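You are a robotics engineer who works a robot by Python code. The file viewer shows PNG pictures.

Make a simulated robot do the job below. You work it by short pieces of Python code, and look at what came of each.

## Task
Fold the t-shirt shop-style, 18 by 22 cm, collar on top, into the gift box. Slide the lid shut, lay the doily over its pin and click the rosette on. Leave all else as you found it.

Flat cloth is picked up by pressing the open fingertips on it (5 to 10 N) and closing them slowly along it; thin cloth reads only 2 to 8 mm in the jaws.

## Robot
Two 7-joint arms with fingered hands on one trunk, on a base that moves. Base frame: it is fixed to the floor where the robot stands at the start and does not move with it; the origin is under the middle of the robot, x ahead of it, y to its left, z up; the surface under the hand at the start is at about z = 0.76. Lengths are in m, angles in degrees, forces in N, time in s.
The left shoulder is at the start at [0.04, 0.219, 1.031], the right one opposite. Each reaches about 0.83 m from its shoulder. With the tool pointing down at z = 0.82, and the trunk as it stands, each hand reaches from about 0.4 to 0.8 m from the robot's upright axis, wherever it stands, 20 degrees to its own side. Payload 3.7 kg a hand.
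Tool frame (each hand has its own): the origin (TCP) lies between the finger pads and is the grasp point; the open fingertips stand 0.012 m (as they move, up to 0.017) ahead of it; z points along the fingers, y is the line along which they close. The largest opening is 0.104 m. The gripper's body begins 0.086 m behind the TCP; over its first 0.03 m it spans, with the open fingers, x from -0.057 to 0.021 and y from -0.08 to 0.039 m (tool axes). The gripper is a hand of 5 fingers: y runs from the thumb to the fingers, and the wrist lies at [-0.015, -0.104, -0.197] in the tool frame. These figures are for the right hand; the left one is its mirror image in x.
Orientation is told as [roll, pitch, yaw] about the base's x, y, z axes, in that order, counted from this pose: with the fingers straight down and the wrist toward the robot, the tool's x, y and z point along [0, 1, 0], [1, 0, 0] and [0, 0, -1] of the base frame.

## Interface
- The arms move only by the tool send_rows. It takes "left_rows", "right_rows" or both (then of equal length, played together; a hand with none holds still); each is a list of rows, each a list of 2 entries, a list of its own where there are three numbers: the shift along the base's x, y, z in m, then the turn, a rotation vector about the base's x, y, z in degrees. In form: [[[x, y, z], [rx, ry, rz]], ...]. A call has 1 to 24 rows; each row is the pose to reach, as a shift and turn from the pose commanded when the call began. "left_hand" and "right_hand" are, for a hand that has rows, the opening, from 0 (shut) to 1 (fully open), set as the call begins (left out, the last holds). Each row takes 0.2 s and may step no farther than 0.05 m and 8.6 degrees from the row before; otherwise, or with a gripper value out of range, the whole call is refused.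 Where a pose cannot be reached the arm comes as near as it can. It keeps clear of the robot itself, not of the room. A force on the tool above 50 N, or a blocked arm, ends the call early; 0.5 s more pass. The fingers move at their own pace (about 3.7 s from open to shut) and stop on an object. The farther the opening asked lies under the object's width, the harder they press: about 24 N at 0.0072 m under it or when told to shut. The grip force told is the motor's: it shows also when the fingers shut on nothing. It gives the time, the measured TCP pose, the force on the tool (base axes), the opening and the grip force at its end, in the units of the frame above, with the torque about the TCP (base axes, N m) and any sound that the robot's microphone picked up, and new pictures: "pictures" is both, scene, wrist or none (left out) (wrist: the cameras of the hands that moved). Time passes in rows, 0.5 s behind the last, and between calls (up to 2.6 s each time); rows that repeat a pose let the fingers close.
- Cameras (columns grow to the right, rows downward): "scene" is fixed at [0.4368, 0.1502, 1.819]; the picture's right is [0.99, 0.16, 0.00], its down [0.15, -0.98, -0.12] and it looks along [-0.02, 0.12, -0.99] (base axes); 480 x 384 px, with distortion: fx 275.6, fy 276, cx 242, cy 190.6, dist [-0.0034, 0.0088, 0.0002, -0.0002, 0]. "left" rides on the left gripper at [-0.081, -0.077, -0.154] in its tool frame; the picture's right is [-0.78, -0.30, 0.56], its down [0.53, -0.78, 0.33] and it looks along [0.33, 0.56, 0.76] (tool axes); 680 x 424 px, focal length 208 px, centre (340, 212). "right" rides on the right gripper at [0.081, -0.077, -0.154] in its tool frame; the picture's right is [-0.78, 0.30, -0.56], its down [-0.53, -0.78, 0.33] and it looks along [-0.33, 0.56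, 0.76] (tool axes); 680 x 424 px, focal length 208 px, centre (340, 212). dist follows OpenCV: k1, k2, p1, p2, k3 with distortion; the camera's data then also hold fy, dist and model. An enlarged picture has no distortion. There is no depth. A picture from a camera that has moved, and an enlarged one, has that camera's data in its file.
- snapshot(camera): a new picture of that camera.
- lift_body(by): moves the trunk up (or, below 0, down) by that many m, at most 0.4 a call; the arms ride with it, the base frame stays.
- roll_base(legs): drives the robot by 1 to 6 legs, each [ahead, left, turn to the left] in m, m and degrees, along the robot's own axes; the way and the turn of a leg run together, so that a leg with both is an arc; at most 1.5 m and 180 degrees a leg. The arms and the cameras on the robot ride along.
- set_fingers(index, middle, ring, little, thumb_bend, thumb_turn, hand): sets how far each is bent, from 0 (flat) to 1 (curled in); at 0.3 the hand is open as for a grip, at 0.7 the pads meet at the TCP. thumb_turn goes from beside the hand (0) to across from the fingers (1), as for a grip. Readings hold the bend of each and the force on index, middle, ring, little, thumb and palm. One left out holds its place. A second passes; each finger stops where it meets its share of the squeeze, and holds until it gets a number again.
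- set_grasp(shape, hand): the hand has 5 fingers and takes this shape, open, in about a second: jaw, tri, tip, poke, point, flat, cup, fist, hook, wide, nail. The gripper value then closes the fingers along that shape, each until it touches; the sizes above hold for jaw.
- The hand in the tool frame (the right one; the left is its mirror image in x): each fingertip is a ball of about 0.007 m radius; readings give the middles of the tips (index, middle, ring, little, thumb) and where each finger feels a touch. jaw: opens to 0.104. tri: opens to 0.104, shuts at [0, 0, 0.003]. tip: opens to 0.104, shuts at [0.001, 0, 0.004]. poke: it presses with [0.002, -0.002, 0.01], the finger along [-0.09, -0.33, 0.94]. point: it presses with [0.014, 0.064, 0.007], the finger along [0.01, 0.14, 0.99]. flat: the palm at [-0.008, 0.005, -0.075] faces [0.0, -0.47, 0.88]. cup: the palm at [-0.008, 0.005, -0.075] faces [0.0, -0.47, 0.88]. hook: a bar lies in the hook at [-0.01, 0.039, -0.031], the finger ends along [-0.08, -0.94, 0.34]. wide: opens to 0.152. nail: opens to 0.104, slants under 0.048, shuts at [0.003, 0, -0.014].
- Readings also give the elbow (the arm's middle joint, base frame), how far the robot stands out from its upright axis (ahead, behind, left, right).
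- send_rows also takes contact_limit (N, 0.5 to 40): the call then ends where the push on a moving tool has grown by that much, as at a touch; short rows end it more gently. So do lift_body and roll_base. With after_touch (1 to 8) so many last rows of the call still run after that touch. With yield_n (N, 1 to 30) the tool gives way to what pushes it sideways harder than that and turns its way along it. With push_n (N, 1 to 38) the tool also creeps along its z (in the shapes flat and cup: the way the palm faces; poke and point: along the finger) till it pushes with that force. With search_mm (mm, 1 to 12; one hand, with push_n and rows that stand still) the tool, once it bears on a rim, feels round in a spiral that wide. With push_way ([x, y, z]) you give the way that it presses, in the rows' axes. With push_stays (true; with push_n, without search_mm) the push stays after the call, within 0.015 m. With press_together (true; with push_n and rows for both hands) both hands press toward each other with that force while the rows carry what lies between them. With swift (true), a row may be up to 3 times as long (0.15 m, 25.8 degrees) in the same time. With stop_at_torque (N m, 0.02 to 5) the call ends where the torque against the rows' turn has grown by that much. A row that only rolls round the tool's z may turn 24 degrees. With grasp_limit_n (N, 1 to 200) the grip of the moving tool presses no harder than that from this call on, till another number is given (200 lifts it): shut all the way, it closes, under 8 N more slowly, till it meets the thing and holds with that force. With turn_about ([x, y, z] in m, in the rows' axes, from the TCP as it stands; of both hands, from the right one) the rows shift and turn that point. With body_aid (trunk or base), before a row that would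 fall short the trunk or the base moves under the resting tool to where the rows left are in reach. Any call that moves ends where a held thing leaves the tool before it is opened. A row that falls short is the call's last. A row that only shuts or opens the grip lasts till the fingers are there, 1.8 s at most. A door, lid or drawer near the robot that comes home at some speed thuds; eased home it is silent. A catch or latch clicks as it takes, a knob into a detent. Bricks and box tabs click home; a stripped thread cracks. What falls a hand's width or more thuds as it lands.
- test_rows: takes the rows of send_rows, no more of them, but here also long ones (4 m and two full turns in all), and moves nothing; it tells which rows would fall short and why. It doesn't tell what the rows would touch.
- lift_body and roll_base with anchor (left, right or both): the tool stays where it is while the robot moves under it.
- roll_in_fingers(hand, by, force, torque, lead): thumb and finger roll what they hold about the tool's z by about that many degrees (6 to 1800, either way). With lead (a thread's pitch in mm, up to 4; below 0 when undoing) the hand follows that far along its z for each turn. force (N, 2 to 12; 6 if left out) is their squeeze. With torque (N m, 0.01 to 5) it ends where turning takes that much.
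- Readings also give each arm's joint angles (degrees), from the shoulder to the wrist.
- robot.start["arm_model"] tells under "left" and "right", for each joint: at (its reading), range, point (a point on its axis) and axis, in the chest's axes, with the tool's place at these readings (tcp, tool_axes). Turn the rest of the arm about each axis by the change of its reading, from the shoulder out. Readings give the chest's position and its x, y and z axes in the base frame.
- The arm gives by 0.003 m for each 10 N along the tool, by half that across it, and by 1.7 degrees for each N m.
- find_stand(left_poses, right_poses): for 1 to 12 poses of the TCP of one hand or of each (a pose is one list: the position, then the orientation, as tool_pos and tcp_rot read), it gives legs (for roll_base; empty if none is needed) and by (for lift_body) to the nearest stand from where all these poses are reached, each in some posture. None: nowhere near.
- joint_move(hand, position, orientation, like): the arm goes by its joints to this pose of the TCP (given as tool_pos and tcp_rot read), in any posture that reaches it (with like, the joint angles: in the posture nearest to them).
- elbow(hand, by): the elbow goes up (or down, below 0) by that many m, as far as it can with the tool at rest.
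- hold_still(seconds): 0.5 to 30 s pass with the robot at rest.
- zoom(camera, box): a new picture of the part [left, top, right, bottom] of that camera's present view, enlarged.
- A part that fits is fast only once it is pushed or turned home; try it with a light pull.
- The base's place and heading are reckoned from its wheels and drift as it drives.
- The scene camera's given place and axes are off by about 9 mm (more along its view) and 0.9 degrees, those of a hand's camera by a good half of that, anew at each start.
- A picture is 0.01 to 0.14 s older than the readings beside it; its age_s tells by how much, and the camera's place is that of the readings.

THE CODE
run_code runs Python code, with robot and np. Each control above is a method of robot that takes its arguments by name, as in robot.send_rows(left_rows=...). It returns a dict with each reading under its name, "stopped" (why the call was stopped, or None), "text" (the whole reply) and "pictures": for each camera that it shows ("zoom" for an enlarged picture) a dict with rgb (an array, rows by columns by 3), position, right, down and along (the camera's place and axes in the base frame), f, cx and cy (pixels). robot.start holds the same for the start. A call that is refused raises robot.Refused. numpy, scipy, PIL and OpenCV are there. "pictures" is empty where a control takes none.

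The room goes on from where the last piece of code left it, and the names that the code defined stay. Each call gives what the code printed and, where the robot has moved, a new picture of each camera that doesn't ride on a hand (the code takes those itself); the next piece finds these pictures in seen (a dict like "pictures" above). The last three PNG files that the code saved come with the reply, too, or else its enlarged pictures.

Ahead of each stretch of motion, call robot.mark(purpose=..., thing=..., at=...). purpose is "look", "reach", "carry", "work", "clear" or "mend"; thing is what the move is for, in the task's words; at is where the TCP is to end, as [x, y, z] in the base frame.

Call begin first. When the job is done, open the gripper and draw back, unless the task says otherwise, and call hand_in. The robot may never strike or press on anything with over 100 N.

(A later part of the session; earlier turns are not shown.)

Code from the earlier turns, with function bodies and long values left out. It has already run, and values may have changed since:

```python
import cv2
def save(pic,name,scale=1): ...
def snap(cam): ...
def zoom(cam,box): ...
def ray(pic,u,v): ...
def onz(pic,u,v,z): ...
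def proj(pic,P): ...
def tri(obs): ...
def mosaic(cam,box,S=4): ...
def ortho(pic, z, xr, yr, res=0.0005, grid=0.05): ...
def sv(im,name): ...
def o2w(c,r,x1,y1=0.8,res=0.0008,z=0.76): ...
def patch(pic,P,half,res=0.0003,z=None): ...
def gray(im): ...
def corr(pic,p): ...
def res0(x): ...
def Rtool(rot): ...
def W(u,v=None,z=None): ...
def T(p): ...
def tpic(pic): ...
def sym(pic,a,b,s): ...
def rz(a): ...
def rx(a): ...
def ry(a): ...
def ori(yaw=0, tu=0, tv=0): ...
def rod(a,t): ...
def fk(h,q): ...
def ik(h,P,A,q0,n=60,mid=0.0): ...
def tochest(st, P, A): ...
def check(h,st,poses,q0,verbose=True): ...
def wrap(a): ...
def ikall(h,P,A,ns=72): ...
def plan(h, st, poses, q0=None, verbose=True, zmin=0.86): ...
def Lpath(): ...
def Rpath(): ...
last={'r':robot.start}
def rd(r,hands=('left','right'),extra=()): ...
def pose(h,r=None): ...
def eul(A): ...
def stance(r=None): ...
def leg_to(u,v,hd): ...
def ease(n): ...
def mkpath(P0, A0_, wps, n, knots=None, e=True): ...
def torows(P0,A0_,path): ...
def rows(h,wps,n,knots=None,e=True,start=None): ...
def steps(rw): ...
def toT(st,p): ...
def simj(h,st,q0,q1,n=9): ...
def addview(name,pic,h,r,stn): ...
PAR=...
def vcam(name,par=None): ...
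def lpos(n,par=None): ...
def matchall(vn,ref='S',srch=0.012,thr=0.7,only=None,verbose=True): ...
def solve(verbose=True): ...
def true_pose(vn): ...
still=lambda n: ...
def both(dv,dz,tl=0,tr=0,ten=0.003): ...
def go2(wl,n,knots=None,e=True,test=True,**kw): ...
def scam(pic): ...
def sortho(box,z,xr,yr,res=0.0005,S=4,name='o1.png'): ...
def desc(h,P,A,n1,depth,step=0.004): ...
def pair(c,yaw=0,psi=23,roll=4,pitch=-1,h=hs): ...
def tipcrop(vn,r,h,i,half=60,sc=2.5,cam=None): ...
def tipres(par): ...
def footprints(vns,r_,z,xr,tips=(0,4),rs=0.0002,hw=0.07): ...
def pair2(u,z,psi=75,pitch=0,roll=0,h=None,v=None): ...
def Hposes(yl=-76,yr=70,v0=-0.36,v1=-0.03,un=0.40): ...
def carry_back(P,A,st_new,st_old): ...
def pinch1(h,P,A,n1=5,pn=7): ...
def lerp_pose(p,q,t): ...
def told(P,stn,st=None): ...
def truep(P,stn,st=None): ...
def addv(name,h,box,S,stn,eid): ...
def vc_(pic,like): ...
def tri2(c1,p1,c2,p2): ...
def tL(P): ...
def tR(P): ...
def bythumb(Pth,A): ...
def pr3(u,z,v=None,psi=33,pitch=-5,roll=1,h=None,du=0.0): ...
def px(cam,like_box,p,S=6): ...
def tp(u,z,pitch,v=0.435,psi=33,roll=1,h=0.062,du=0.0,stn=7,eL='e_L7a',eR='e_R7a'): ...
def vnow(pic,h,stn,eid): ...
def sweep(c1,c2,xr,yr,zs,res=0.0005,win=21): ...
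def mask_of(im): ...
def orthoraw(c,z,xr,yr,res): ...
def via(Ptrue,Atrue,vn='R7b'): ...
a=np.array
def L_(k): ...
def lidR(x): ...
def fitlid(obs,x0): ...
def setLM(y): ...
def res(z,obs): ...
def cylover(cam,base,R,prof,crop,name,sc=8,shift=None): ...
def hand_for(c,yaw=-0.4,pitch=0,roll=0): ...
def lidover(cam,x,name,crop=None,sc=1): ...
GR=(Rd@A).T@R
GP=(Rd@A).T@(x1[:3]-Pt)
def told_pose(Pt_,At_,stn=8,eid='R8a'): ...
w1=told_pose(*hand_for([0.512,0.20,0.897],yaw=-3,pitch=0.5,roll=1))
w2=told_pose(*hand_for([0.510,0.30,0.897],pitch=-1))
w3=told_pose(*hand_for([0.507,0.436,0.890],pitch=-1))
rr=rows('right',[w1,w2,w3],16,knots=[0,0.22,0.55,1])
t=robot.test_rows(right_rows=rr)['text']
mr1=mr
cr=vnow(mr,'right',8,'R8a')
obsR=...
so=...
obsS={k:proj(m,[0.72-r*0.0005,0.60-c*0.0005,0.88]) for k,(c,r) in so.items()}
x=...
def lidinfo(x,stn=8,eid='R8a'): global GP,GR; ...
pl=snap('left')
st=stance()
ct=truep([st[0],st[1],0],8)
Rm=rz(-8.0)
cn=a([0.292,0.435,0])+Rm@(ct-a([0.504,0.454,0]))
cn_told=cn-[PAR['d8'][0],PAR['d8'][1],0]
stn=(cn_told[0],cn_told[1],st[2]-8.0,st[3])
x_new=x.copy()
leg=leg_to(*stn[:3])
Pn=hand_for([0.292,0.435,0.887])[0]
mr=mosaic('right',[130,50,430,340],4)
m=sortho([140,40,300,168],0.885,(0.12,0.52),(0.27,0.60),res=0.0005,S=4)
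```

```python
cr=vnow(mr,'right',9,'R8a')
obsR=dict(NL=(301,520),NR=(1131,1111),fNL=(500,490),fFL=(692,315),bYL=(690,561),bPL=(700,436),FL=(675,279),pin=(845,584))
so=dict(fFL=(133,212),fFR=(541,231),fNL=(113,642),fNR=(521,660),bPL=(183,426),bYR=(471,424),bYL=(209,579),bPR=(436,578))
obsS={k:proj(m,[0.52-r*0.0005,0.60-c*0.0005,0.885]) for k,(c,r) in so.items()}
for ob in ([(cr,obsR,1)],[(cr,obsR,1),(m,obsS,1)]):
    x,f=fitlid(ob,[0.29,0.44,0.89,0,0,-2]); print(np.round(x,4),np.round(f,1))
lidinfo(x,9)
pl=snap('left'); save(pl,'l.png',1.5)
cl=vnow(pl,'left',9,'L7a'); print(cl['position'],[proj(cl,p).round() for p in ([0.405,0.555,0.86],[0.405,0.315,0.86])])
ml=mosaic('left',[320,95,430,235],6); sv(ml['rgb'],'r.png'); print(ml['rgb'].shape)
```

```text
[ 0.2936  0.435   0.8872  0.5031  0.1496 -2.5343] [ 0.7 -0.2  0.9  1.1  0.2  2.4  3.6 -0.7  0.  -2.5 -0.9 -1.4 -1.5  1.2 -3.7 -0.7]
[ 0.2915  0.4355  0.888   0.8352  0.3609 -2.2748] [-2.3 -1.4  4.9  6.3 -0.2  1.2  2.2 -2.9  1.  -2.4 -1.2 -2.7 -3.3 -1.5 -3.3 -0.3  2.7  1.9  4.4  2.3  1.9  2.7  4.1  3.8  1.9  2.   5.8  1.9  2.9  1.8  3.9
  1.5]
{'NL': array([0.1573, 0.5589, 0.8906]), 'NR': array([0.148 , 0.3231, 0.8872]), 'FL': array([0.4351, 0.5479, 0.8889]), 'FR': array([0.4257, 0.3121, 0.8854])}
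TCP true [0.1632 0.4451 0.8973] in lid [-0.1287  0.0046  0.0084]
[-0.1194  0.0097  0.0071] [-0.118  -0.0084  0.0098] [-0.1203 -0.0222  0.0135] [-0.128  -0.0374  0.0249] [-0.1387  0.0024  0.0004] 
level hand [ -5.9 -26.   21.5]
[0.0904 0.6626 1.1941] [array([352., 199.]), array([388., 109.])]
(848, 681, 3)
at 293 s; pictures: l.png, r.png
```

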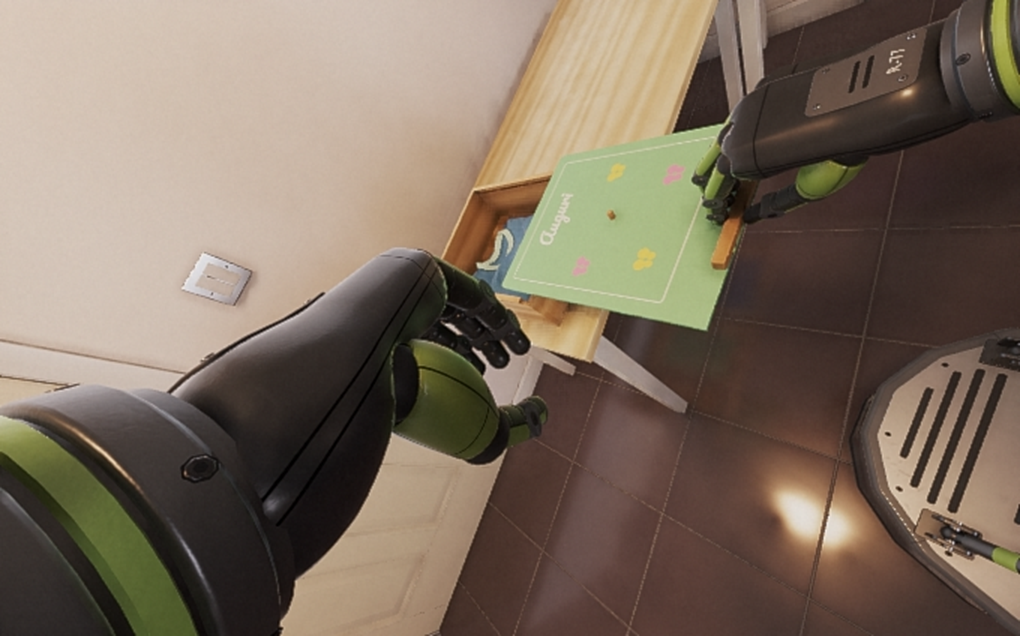

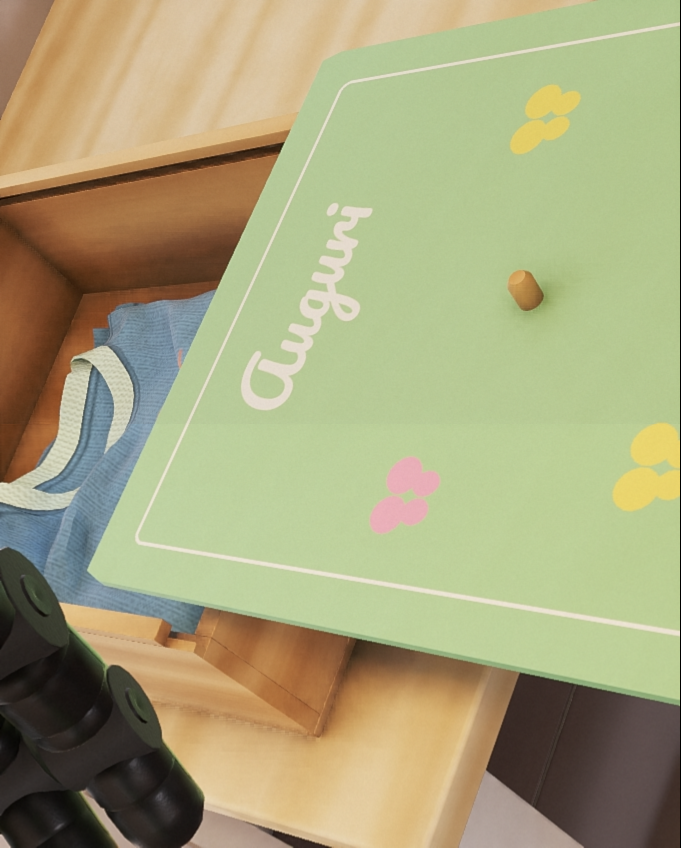

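```python
def lidmove(xa,xb,PA=None):
    P,A=PA or pose('right'); Ra,Rb=lidR(xa),lidR(xb); D=Rb@Ra.T
    Pl=a(xa[:3])+Ra@a([-0.130,0.004,0.009])   # grip point on the lid
    return P+(a(xb[:3])+D@(Pl-a(xa[:3]))-Pl), D@A
xa=a([0.2891,0.4358,0.8875,0.6,0.25,-2.67])
xm=a([0.269,0.436,0.879,0.4,0.2,-0.8]); xb=a([0.265,0.436,0.866,0.25,0.0,-0.4])
w1,w2=lidmove(xa,xm),lidmove(xa,xb); print(w2[0],eul(w2[1]))
rr=rows('right',[w1,w2],9); print(steps(rr)); t=robot.test_rows(right_rows=rr)['text']; print(t)
if 'every row is in reach' in t:
    robot.mark(purpose='carry',thing='lid',at=W(w2[0]).round(3).tolist())
    r=rd(robot.send_rows(right_rows=rr),hands=('right',),extra=('fingertips',))
    mr=mosaic('right',[130,50,430,340],4); sv(mr['rgb'],'r.png')
    ml=mosaic('left',[320,95,430,235],6); sv(ml['rgb'],'l.png')
    m=sortho([170,60,250,160],0.864,(0.33,0.47),(0.29,0.58),res=0.00025,S=6)
```

```text
[0.1425 0.4375 0.8755] [-5.31364517246609, -25.915235601578118, 22.15084529265361]
(np.float64(0.005), np.float64(0.4))
every row is in reach
right fingertips at the last pose, as now bent (base frame): [[0.016, 0.468, 0.876], [0.023, 0.451, 0.877], [0.025, 0.436, 0.881], [0.022, 0.42, 0.892], [0.0, 0.455, 0.867]]
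t 294.9 stopped None
  right uvz [0.1422 0.437  0.8754] rot [-5.5, -25.9, 22.0] F [ 0.7 -0.5 -2.6] M [0.04 0.27 0.1 ] w 0.0048 g 23.9 ff [15.3, 9.9, 2.6, 0.0, 27.4, 0.1]
     q [30.5, 22.6, -77.1, 125.6, -25.3, -89.7, 65.3] el [-0.096  0.144  0.939]
     fingertips [[0.0048, 0.0082, 0.0049], [-0.0135, 0.0092, 0.0043], [-0.0275, 0.0077, 0.0008], [-0.0434, 0.0046, -0.0118], [-0.0011, -0.0126, 0.0028]]
  > right joints allow a turn about the tool's z of: [60.0, -290.0]
at 295 s; pictures: scene, r.png, l.png, o1.png
```

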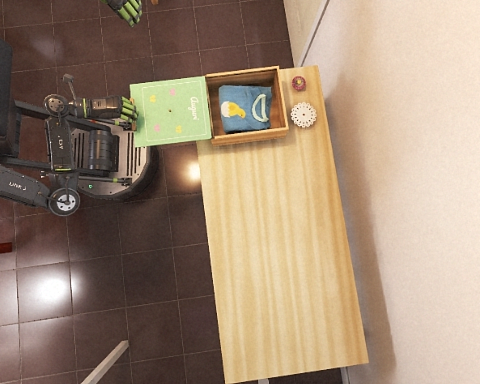

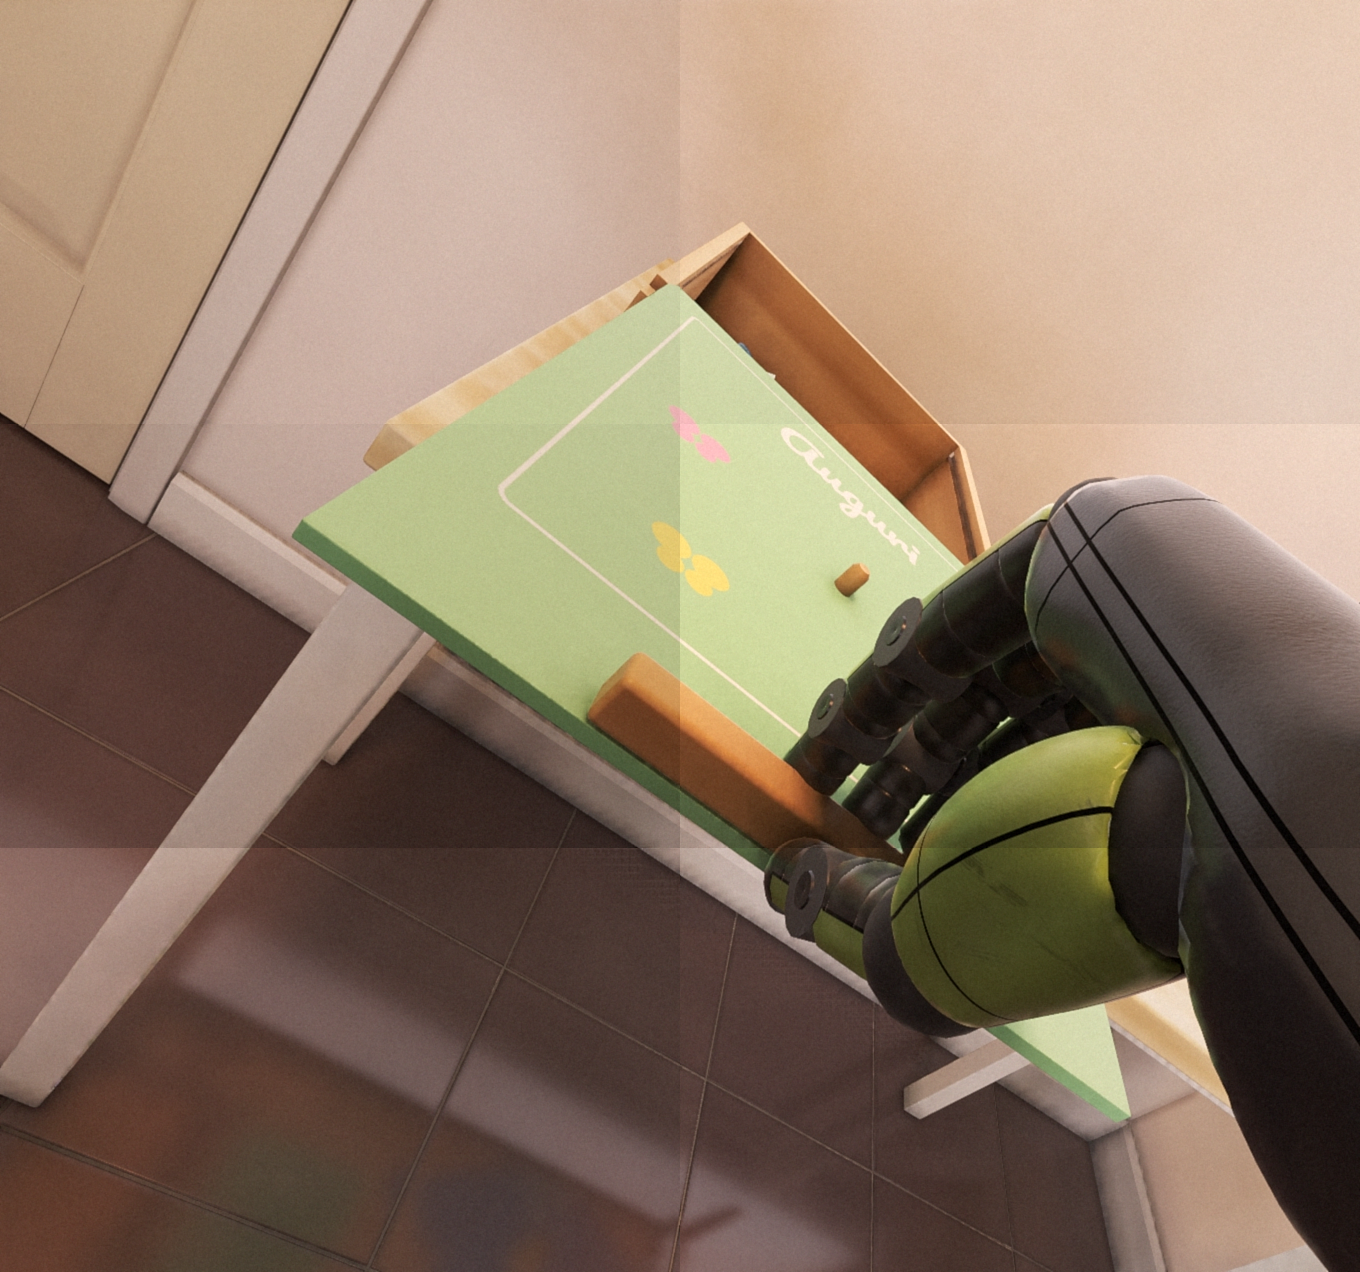

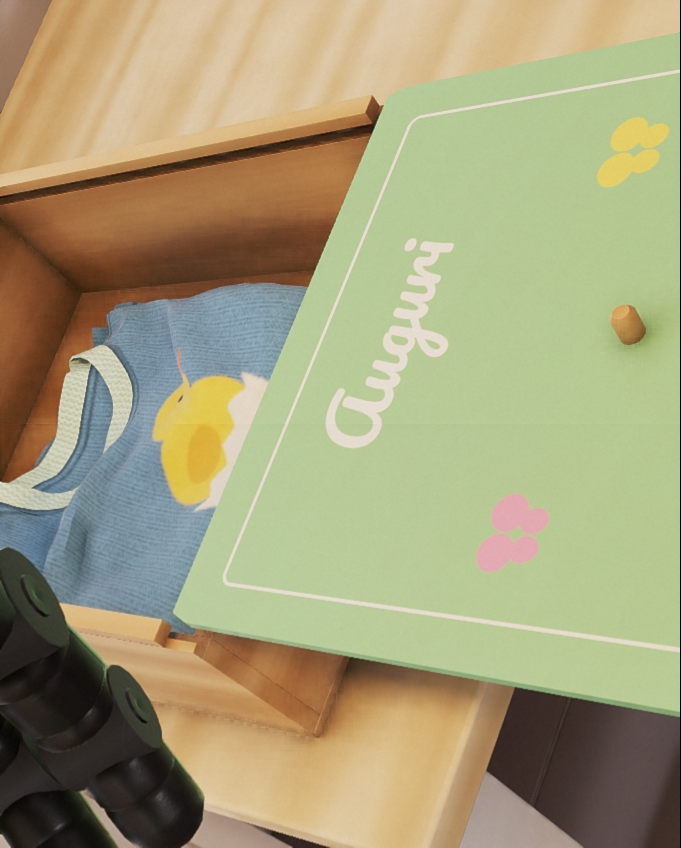

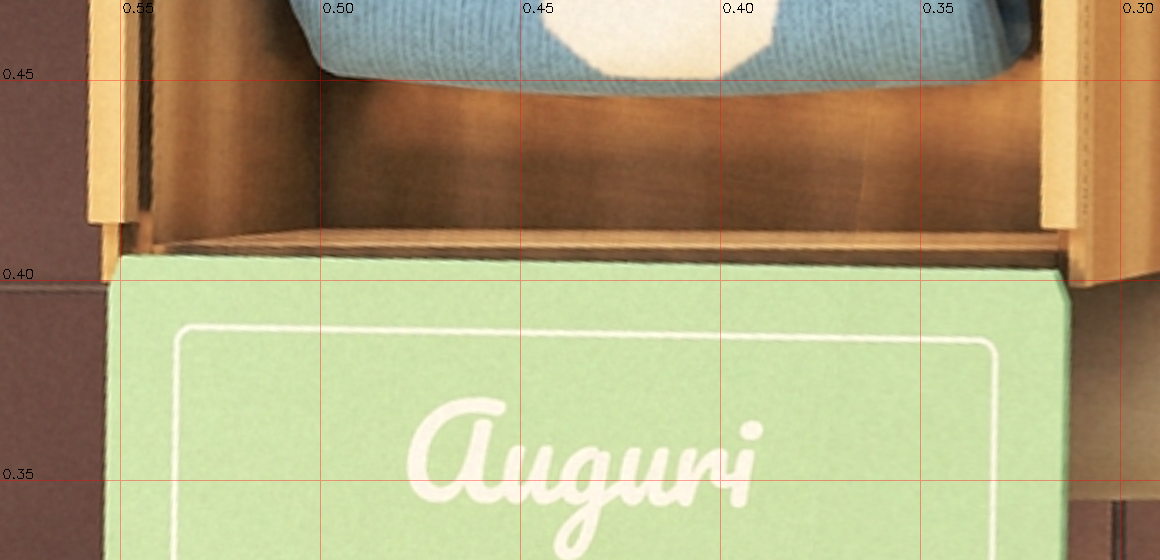

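```python
cl=vnow(ml,'left',9,'L7a')
def sp(c,r,u1=0.47,v1=0.58,res=0.00025,z=0.864): return proj(m,[u1-r*res,v1-c*res,z])
for n,pl_,ps in [('lidFL',(173,612),(119,255)),('lidFR',(389,96),(1056,270)),('railLi',(163,618),(124,222)),('railLo',(156,641),(88,222)),('railRi',(368,110),(1041,228)),('railRo',(374,95),(1076,229)),('guideLo',(194,653),(103,281)),('fFL',(226,581),(180,331)),('fFR',(412,119),(992,344))]:
    o=tri2(cl,pl_,m,sp(*ps)); print(n,o if not isinstance(o,tuple) else [np.round(q,4) for q in o])
im=ml['rgb']; sv(np.hstack([cv2.resize(im[570:690,120:260],None,fx=5,fy=5,interpolation=cv2.INTER_CUBIC),cv2.resize(im[50:170,320:460],None,fx=5,fy=5,interpolation=cv2.INTER_CUBIC)]),'l.png')
```

```text
lidFL [array([0.4083, 0.5521, 0.866 ]), np.float64(0.0065)]
lidFR [array([0.4059, 0.3193, 0.8624]), np.float64(0.0088)]
railLi [array([0.4164, 0.5535, 0.8615]), np.float64(0.0068)]
railLo [array([0.4162, 0.5628, 0.8607]), np.float64(0.0065)]
railRi [array([0.4159, 0.3233, 0.8609]), np.float64(0.0078)]
railRo [array([0.416 , 0.315 , 0.8603]), np.float64(0.0089)]
guideLo [array([0.4012, 0.5628, 0.8544]), np.float64(0.007)]
fFL [array([0.3894, 0.537 , 0.8656]), np.float64(0.0065)]
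fFR [array([0.3877, 0.335 , 0.8641]), np.float64(0.0094)]
at 295 s; pictures: l.png
```

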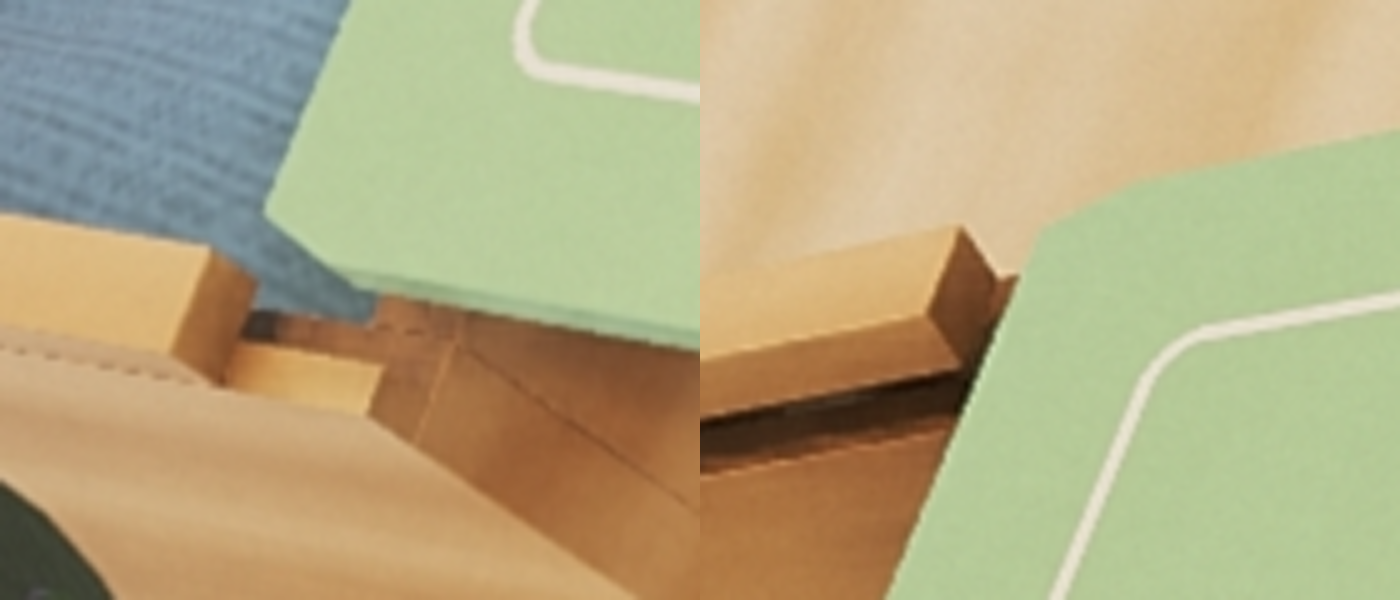

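```python
xa=a([0.2655,0.4345,0.8665,0.6,0.0,-1.0])
xm=a([0.2655,0.4362,0.8645,0.2,0.0,-0.4]); xb=a([0.2660,0.4362,0.8518,0.1,1.4,-0.4])
w1,w2=lidmove(xa,xm),lidmove(xa,xb); print(pose('right')[0],w1[0],w2[0],eul(w2[1]))
rr=rows('right',[w1,w2],9,knots=[0,0.3,1]); print(steps(rr)); t=robot.test_rows(right_rows=rr)['text']; print(t)
def lookentry():
    global mr,ml,m
    mr=mosaic('right',[250,80,363,150],6); sv(cv2.resize(mr['rgb'],None,fx=1.6,fy=1.6,interpolation=cv2.INTER_CUBIC),'r.png')
    ml=mosaic('left',[320,95,430,235],6); im=ml['rgb']; sv(np.hstack([cv2.resize(im[570:690,120:260],None,fx=5,fy=5,interpolation=cv2.INTER_CUBIC),cv2.resize(im[50:170,320:460],None,fx=5,fy=5,interpolation=cv2.INTER_CUBIC)]),'l.png')
    m=sortho([170,60,250,160],0.856,(0.33,0.47),(0.29,0.58),res=0.00025,S=6)
if 'every row is in reach' in t:
    robot.mark(purpose='carry',thing='lid',at=W(w2[0]).round(3).tolist())
    r=rd(robot.send_rows(right_rows=rr),hands=('right',),extra=('fingertips',))
    lookentry()
```

```text
[0.1422 0.437  0.8754] [0.1421 0.4374 0.8734] [0.1429 0.4374 0.8638] [-5.883968863768561, -24.454589486173784, 22.769470790944442]
(np.float64(0.002), np.float64(0.3))
every row is in reach
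right fingertips at the last pose, as now bent (base frame): [[0.017, 0.469, 0.864], [0.023, 0.452, 0.865], [0.026, 0.437, 0.869], [0.024, 0.421, 0.881], [0.0, 0.455, 0.856]]
t 296.9 stopped None
  right uvz [0.143  0.4373 0.864 ] rot [-5.8, -24.6, 22.7] F [ 0.5 -0.6 -2.2] M [-0.02  0.16  0.09] w 0.0053 g 24.0 ff [13.4, 10.4, 3.2, 0.1, 24.6, 0.1]
     q [30.1, 22.8, -77.0, 124.1, -24.2, -88.2, 65.3] el [-0.097  0.144  0.938]
     fingertips [[0.0055, 0.0085, 0.0036], [-0.0083, 0.0093, 0.0041], [-0.028, 0.0081, -0.0002], [-0.0434, 0.0046, -0.0118], [-0.0005, -0.0136, 0.0027]]
  > right joints allow a turn about the tool's z of: [60.0, -290.0]
at 297 s; pictures: scene, r.png, l.png, o1.png
```

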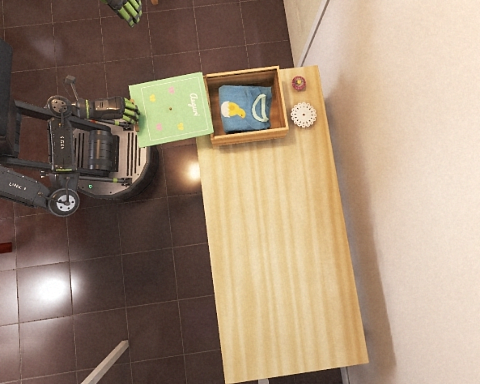

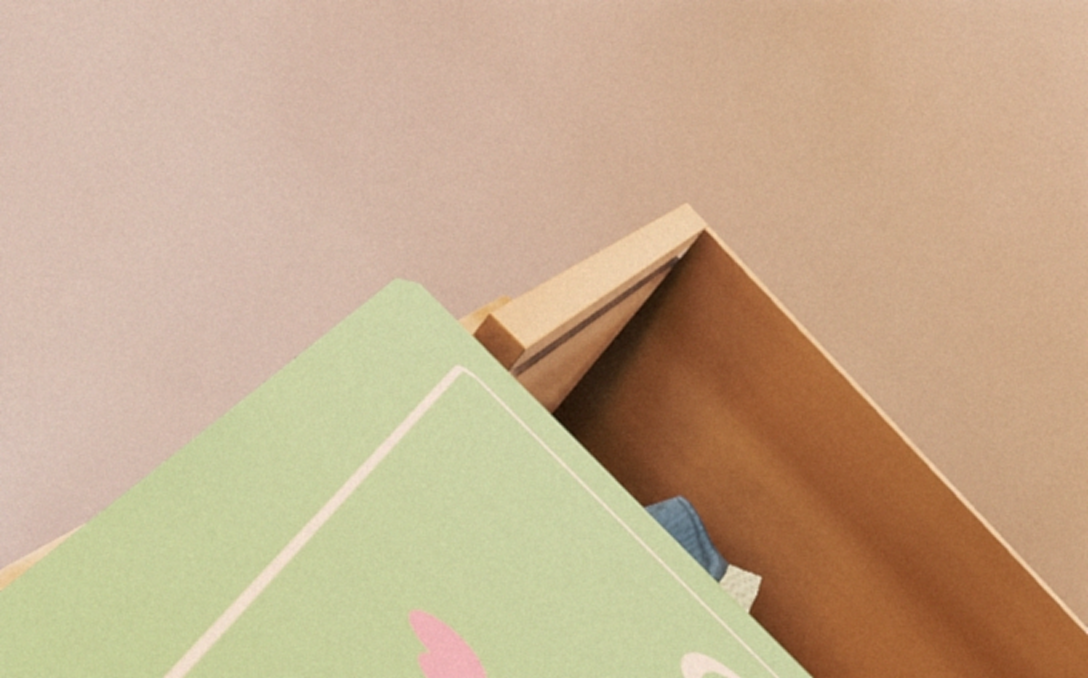

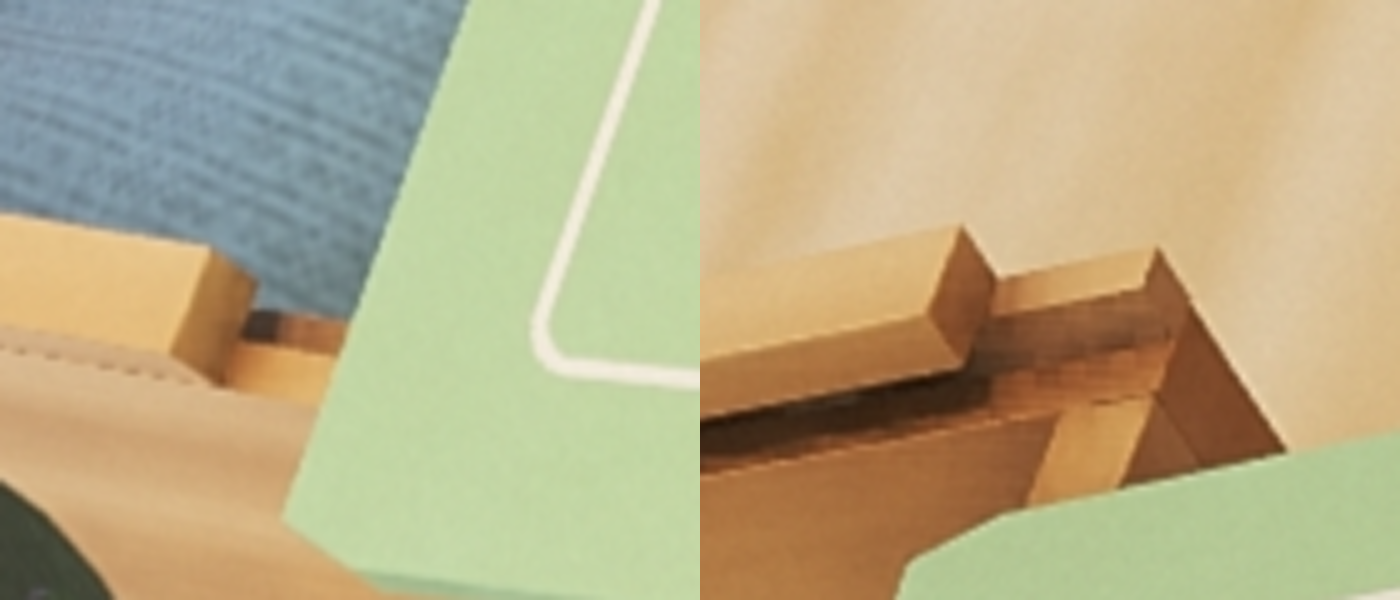

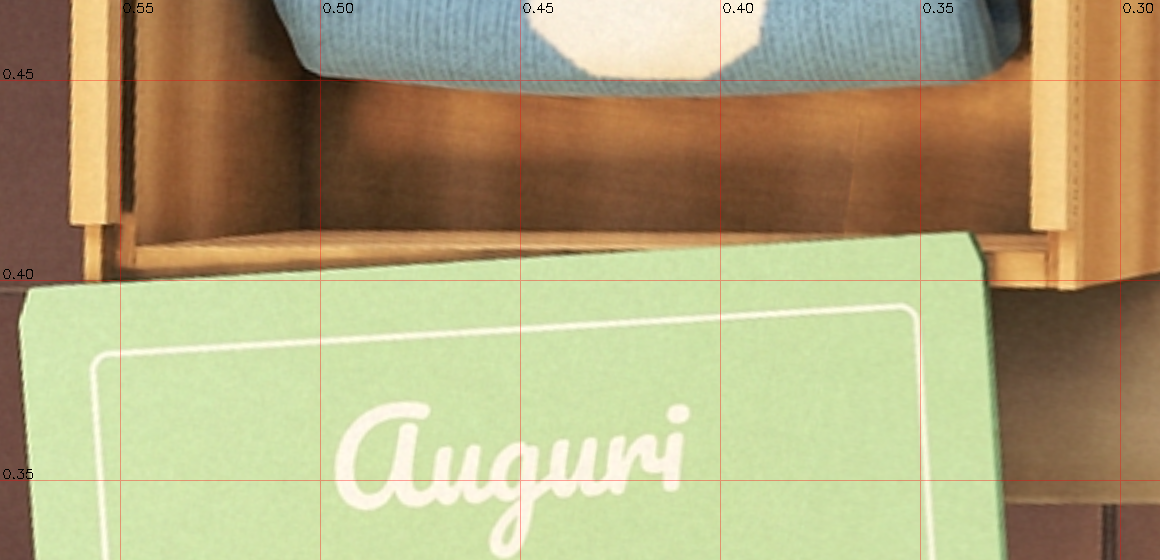

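```python
cl=vnow(ml,'left',9,'L7a'); OFF=a([0.002,0.0038,-0.002])
def lp(side,c,r): return (120+(c+.5)/5-.5,570+(r+.5)/5-.5) if side=='L' else (320+(c-700+.5)/5-.5,50+(r+.5)/5-.5)
def trip(n,side,pl_,ps):
    o=tri2(cl,lp(side,*pl_),m,sp(*ps,z=0.856)); print(n,np.round(o[0]-OFF,4),round(o[1],4))
trip('lidFL','L',(284,519),(30,289)); trip('lidFR','R',(909,563),(968,232)); trip('lidFR2','R',(1003,516),(981,265))
trip('railLi','L',(210,246),(106,224)); trip('railLo','L',(172,356),(71,224)); trip('railRi','R',(927,318),(1031,230)); trip('railRo','R',(961,226),(1066,230))
trip('guideRo','R',(1158,246),(1075,289)); trip('guideRi','R',(1141,288),(1060,289)); trip('wallRo','R',(1153,393),(1049,289)); trip('wallRi','R',(1060,408),(1049,251))
```

```text
lidFL [0.3981 0.5695 0.8624] 0.0072
lidFR [0.4133 0.3381 0.8552] 0.009
lidFR2 [0.4052 0.3349 0.8553] 0.0093
railLi [0.4145 0.5499 0.8637] 0.0074
railLo [0.4144 0.5589 0.8632] 0.0073
railRi [0.4143 0.32   0.8627] 0.0093
railRo [0.4144 0.3112 0.8629] 0.0094
guideRo [0.3993 0.3109 0.8563] 0.0092
guideRi [0.3993 0.3147 0.8562] 0.0094
wallRo [0.3992 0.3197 0.85  ] 0.0101
wallRi [0.4085 0.3195 0.85  ] 0.0096
at 297 s; pictures: none, as the robot has not moved
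```

```python
P,A=pose('right')
tg=(P+[0.002,0,0],rz(-5.5)@A)
rr=rows('right',[tg],6)
robot.mark(purpose='work',thing='lid',at=W(tg[0]).round(3).tolist())
r=rd(robot.send_rows(right_rows=rr),hands=('right',),extra=('fingertips',))
lookentry()
```

```text
t 298.5 stopped None
  right uvz [0.1449 0.4383 0.8648] rot [-5.9, -24.4, 17.5] F [-0.4  0.2 -1.6] M [-0.05  0.08  0.14] w 0.0055 g 23.9 ff [10.0, 9.5, 2.4, 0.0, 20.0, 0.0]
     q [30.1, 19.3, -77.1, 122.0, -26.3, -93.8, 66.8] el [-0.093  0.161  0.933]
     fingertips [[0.0049, 0.0086, 0.0044], [-0.0109, 0.0074, 0.0025], [-0.0267, 0.0041, 0.0001], [-0.0434, 0.0046, -0.0118], [0.0003, -0.0143, 0.0026]]
  > right joints allow a turn about the tool's z of: [60.0, -300.0]
at 298 s; pictures: scene, r.png, l.png, o1.png
```

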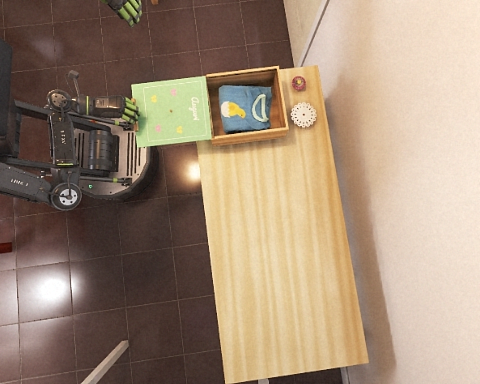

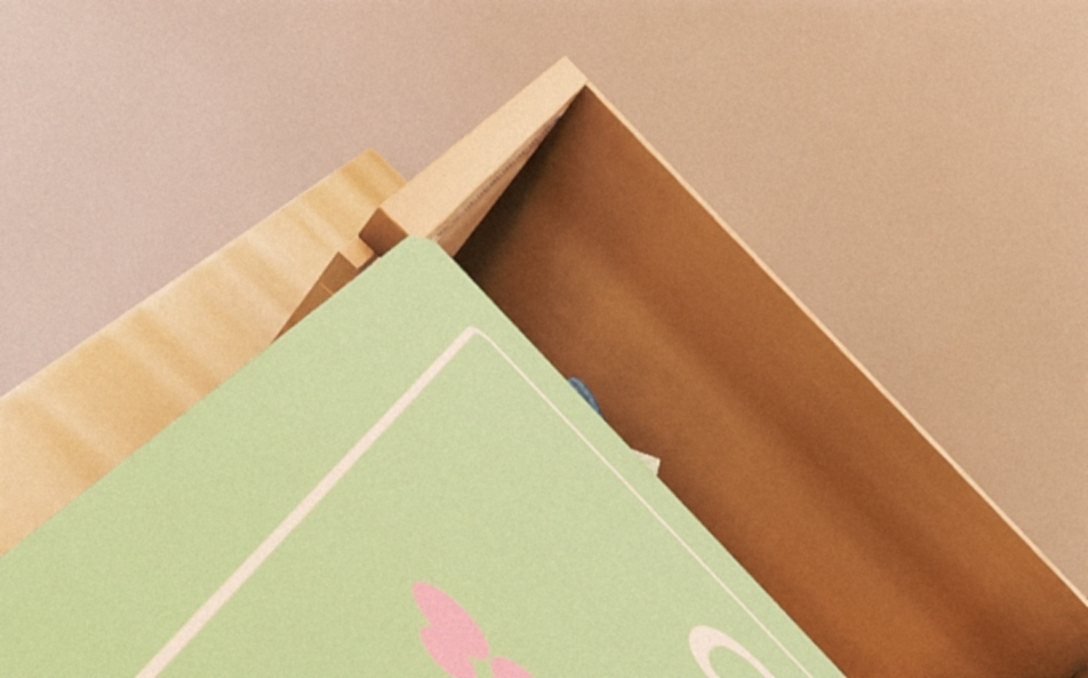

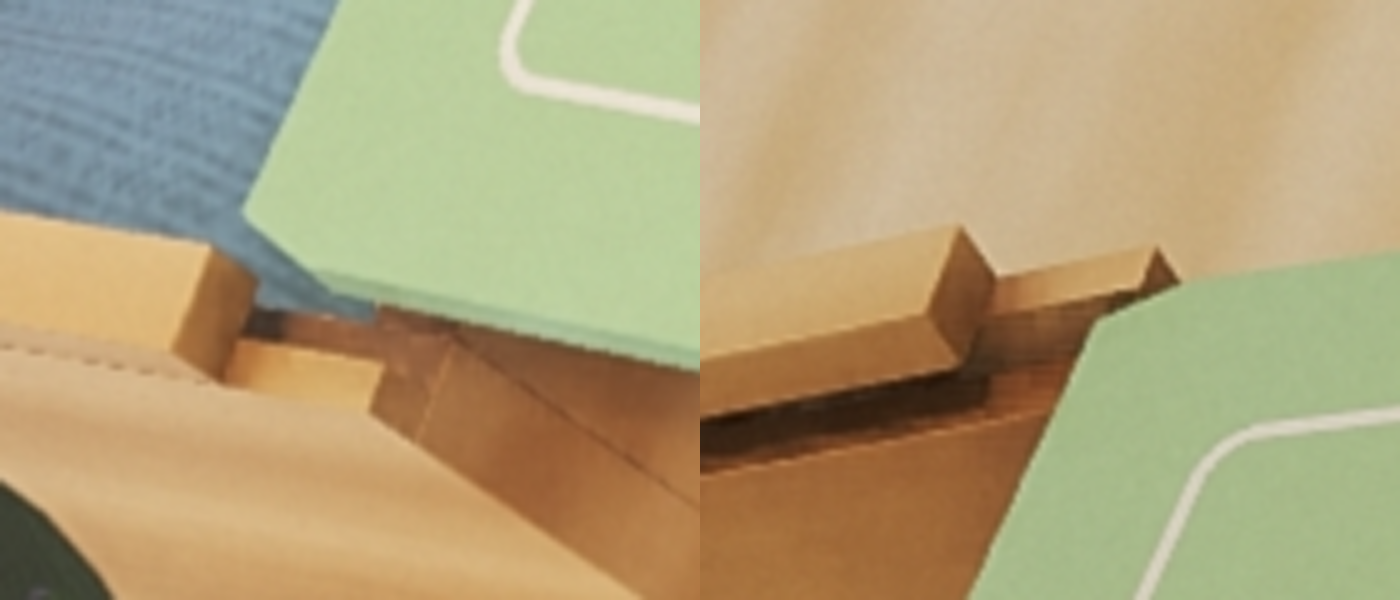

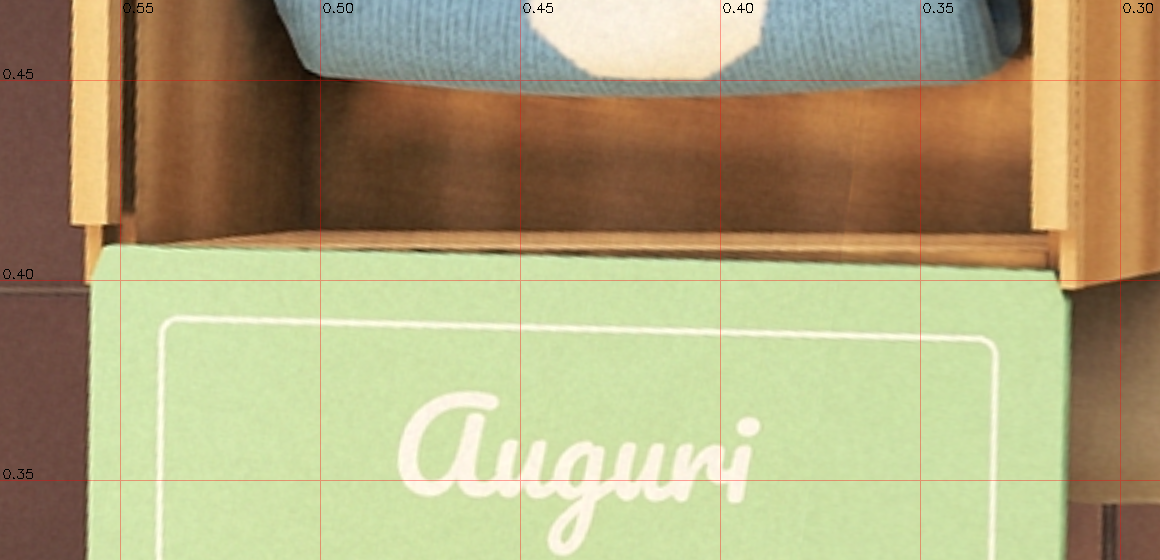

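```python
cl=vnow(ml,'left',9,'L7a')
trip('lidFL','L',(244,212),(104,245)); trip('lidFR','R',(1098,321),(1053,270)); trip('lidFL2','L',(312,272),(91,280))
mr=mosaic('right',[130,50,430,340],4); sv(mr['rgb'],'r.png')
m2=sortho([130,50,290,178],0.856,(0.10,0.46),(0.28,0.60),res=0.0004,S=4)
```

```text
lidFL [0.4093 0.5483 0.8672] 0.0069
lidFR [0.4037 0.3166 0.8552] 0.0087
lidFL2 [0.4007 0.5518 0.8667] 0.0071
at 298 s; pictures: r.png, o1.png
```

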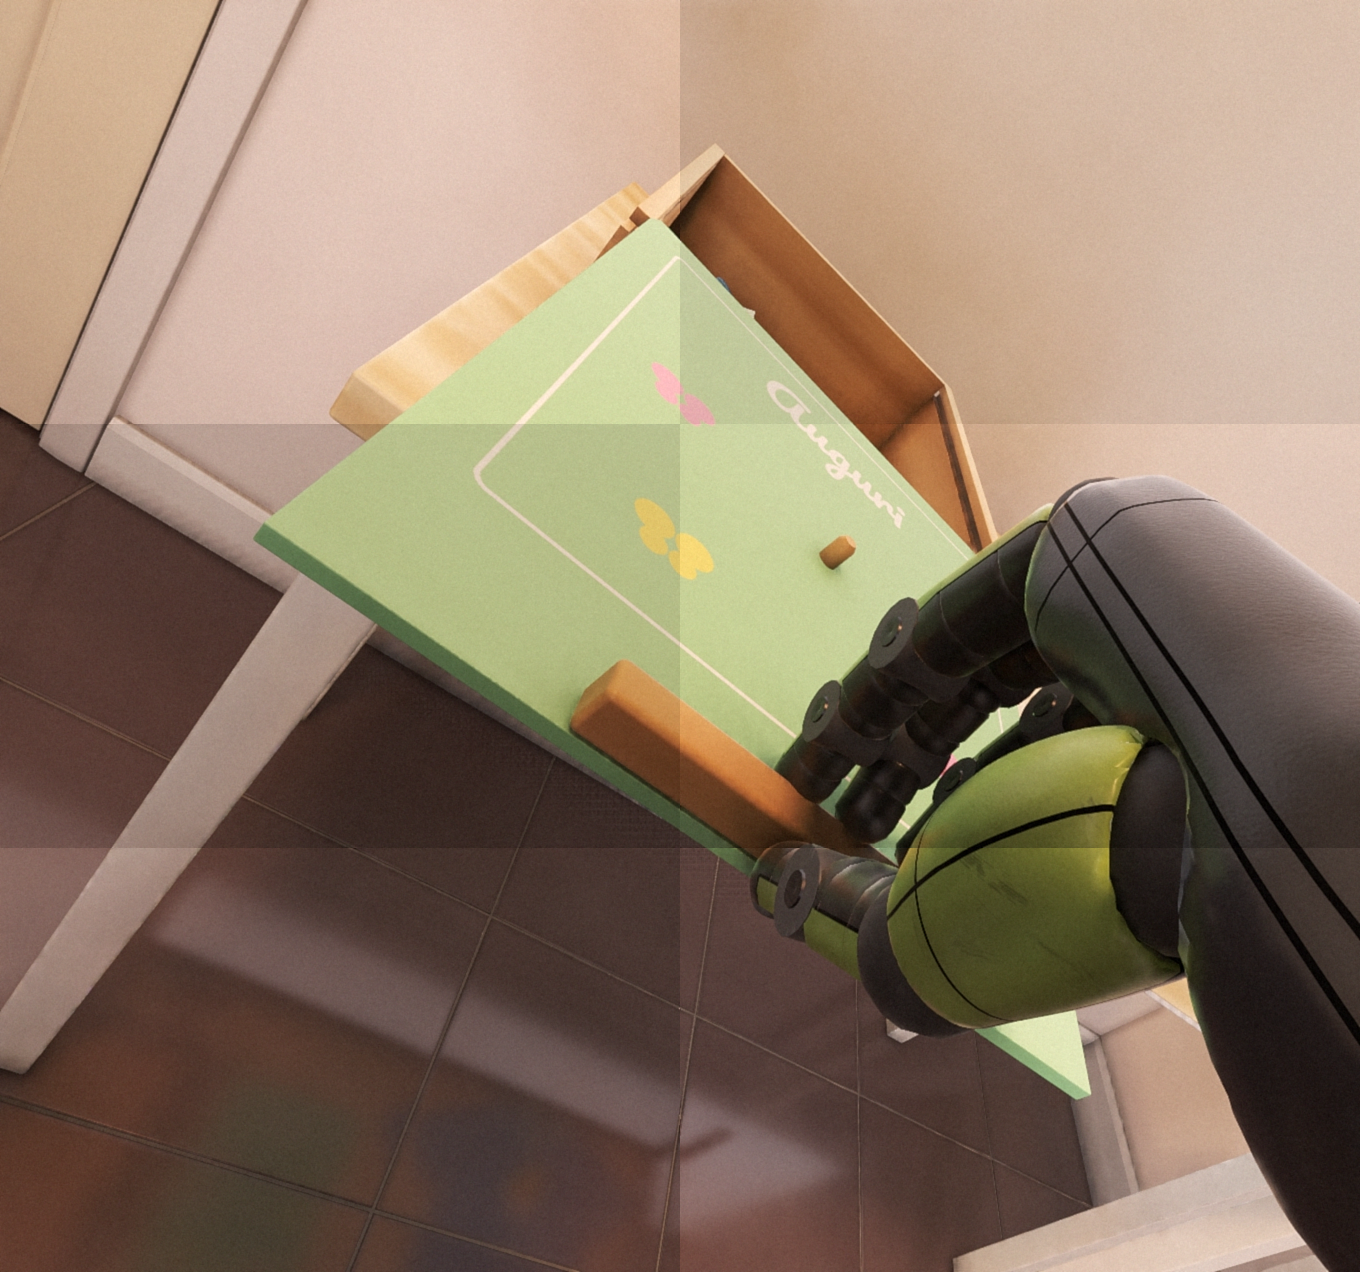

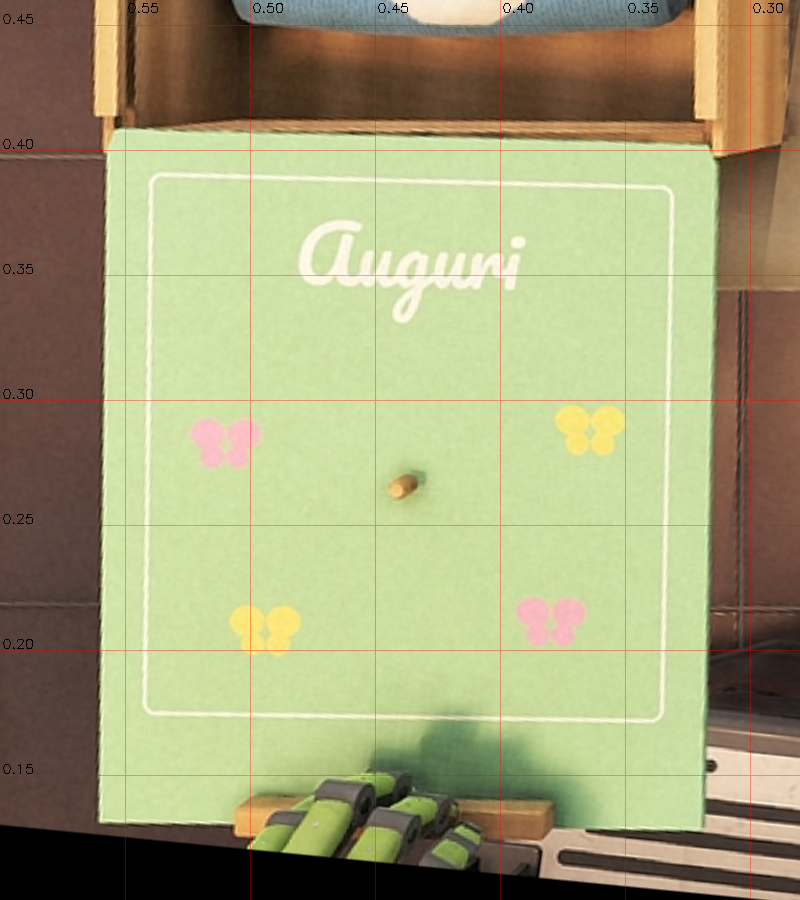

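```python
P,A=pose('right')
tg=(P+[0.001,-0.003,-0.0005],ry(1.0)@rx(-3.2)@A); print(eul(tg[1]))
rr=rows('right',[tg],5)
robot.mark(purpose='work',thing='lid',at=W(tg[0]).round(3).tolist())
r=rd(robot.send_rows(right_rows=rr),hands=('right',),extra=('fingertips',))
lookentry()
```

```text
[-9.374087769741982, -23.329397359116882, 18.933895062068647]
t 299.3 stopped stopped in row 3 (right hand): the held thing left the tool; the commanded pose is now the measured one
  right uvz [0.1459 0.4364 0.8632] rot [-7.3, -23.9, 18.0] F [ 0.4 -0.7 -0.4] M [ 0.03 -0.01  0.08] w 0.0 g 24.4 ff [0.0, 0.2, 0.0, 0.0, 0.0, 0.0]
     q [30.4, 19.0, -77.1, 121.6, -25.9, -94.4, 65.7] el [-0.091  0.163  0.933]
     fingertips [[0.0035, 0.0054, 0.0038], [-0.0097, 0.0023, 0.0023], [-0.0266, 0.0, -0.0014], [-0.0427, 0.0064, -0.0121], [-0.0005, -0.0022, 0.0003]]
  > right joints allow a turn about the tool's z of: [50.0, -300.0]
  > heard: thud
  > stopped in row 3 (right hand): the held thing left the tool; the commanded pose is now the measured one
at 300 s; pictures: scene, r.png, l.png, o1.png
```

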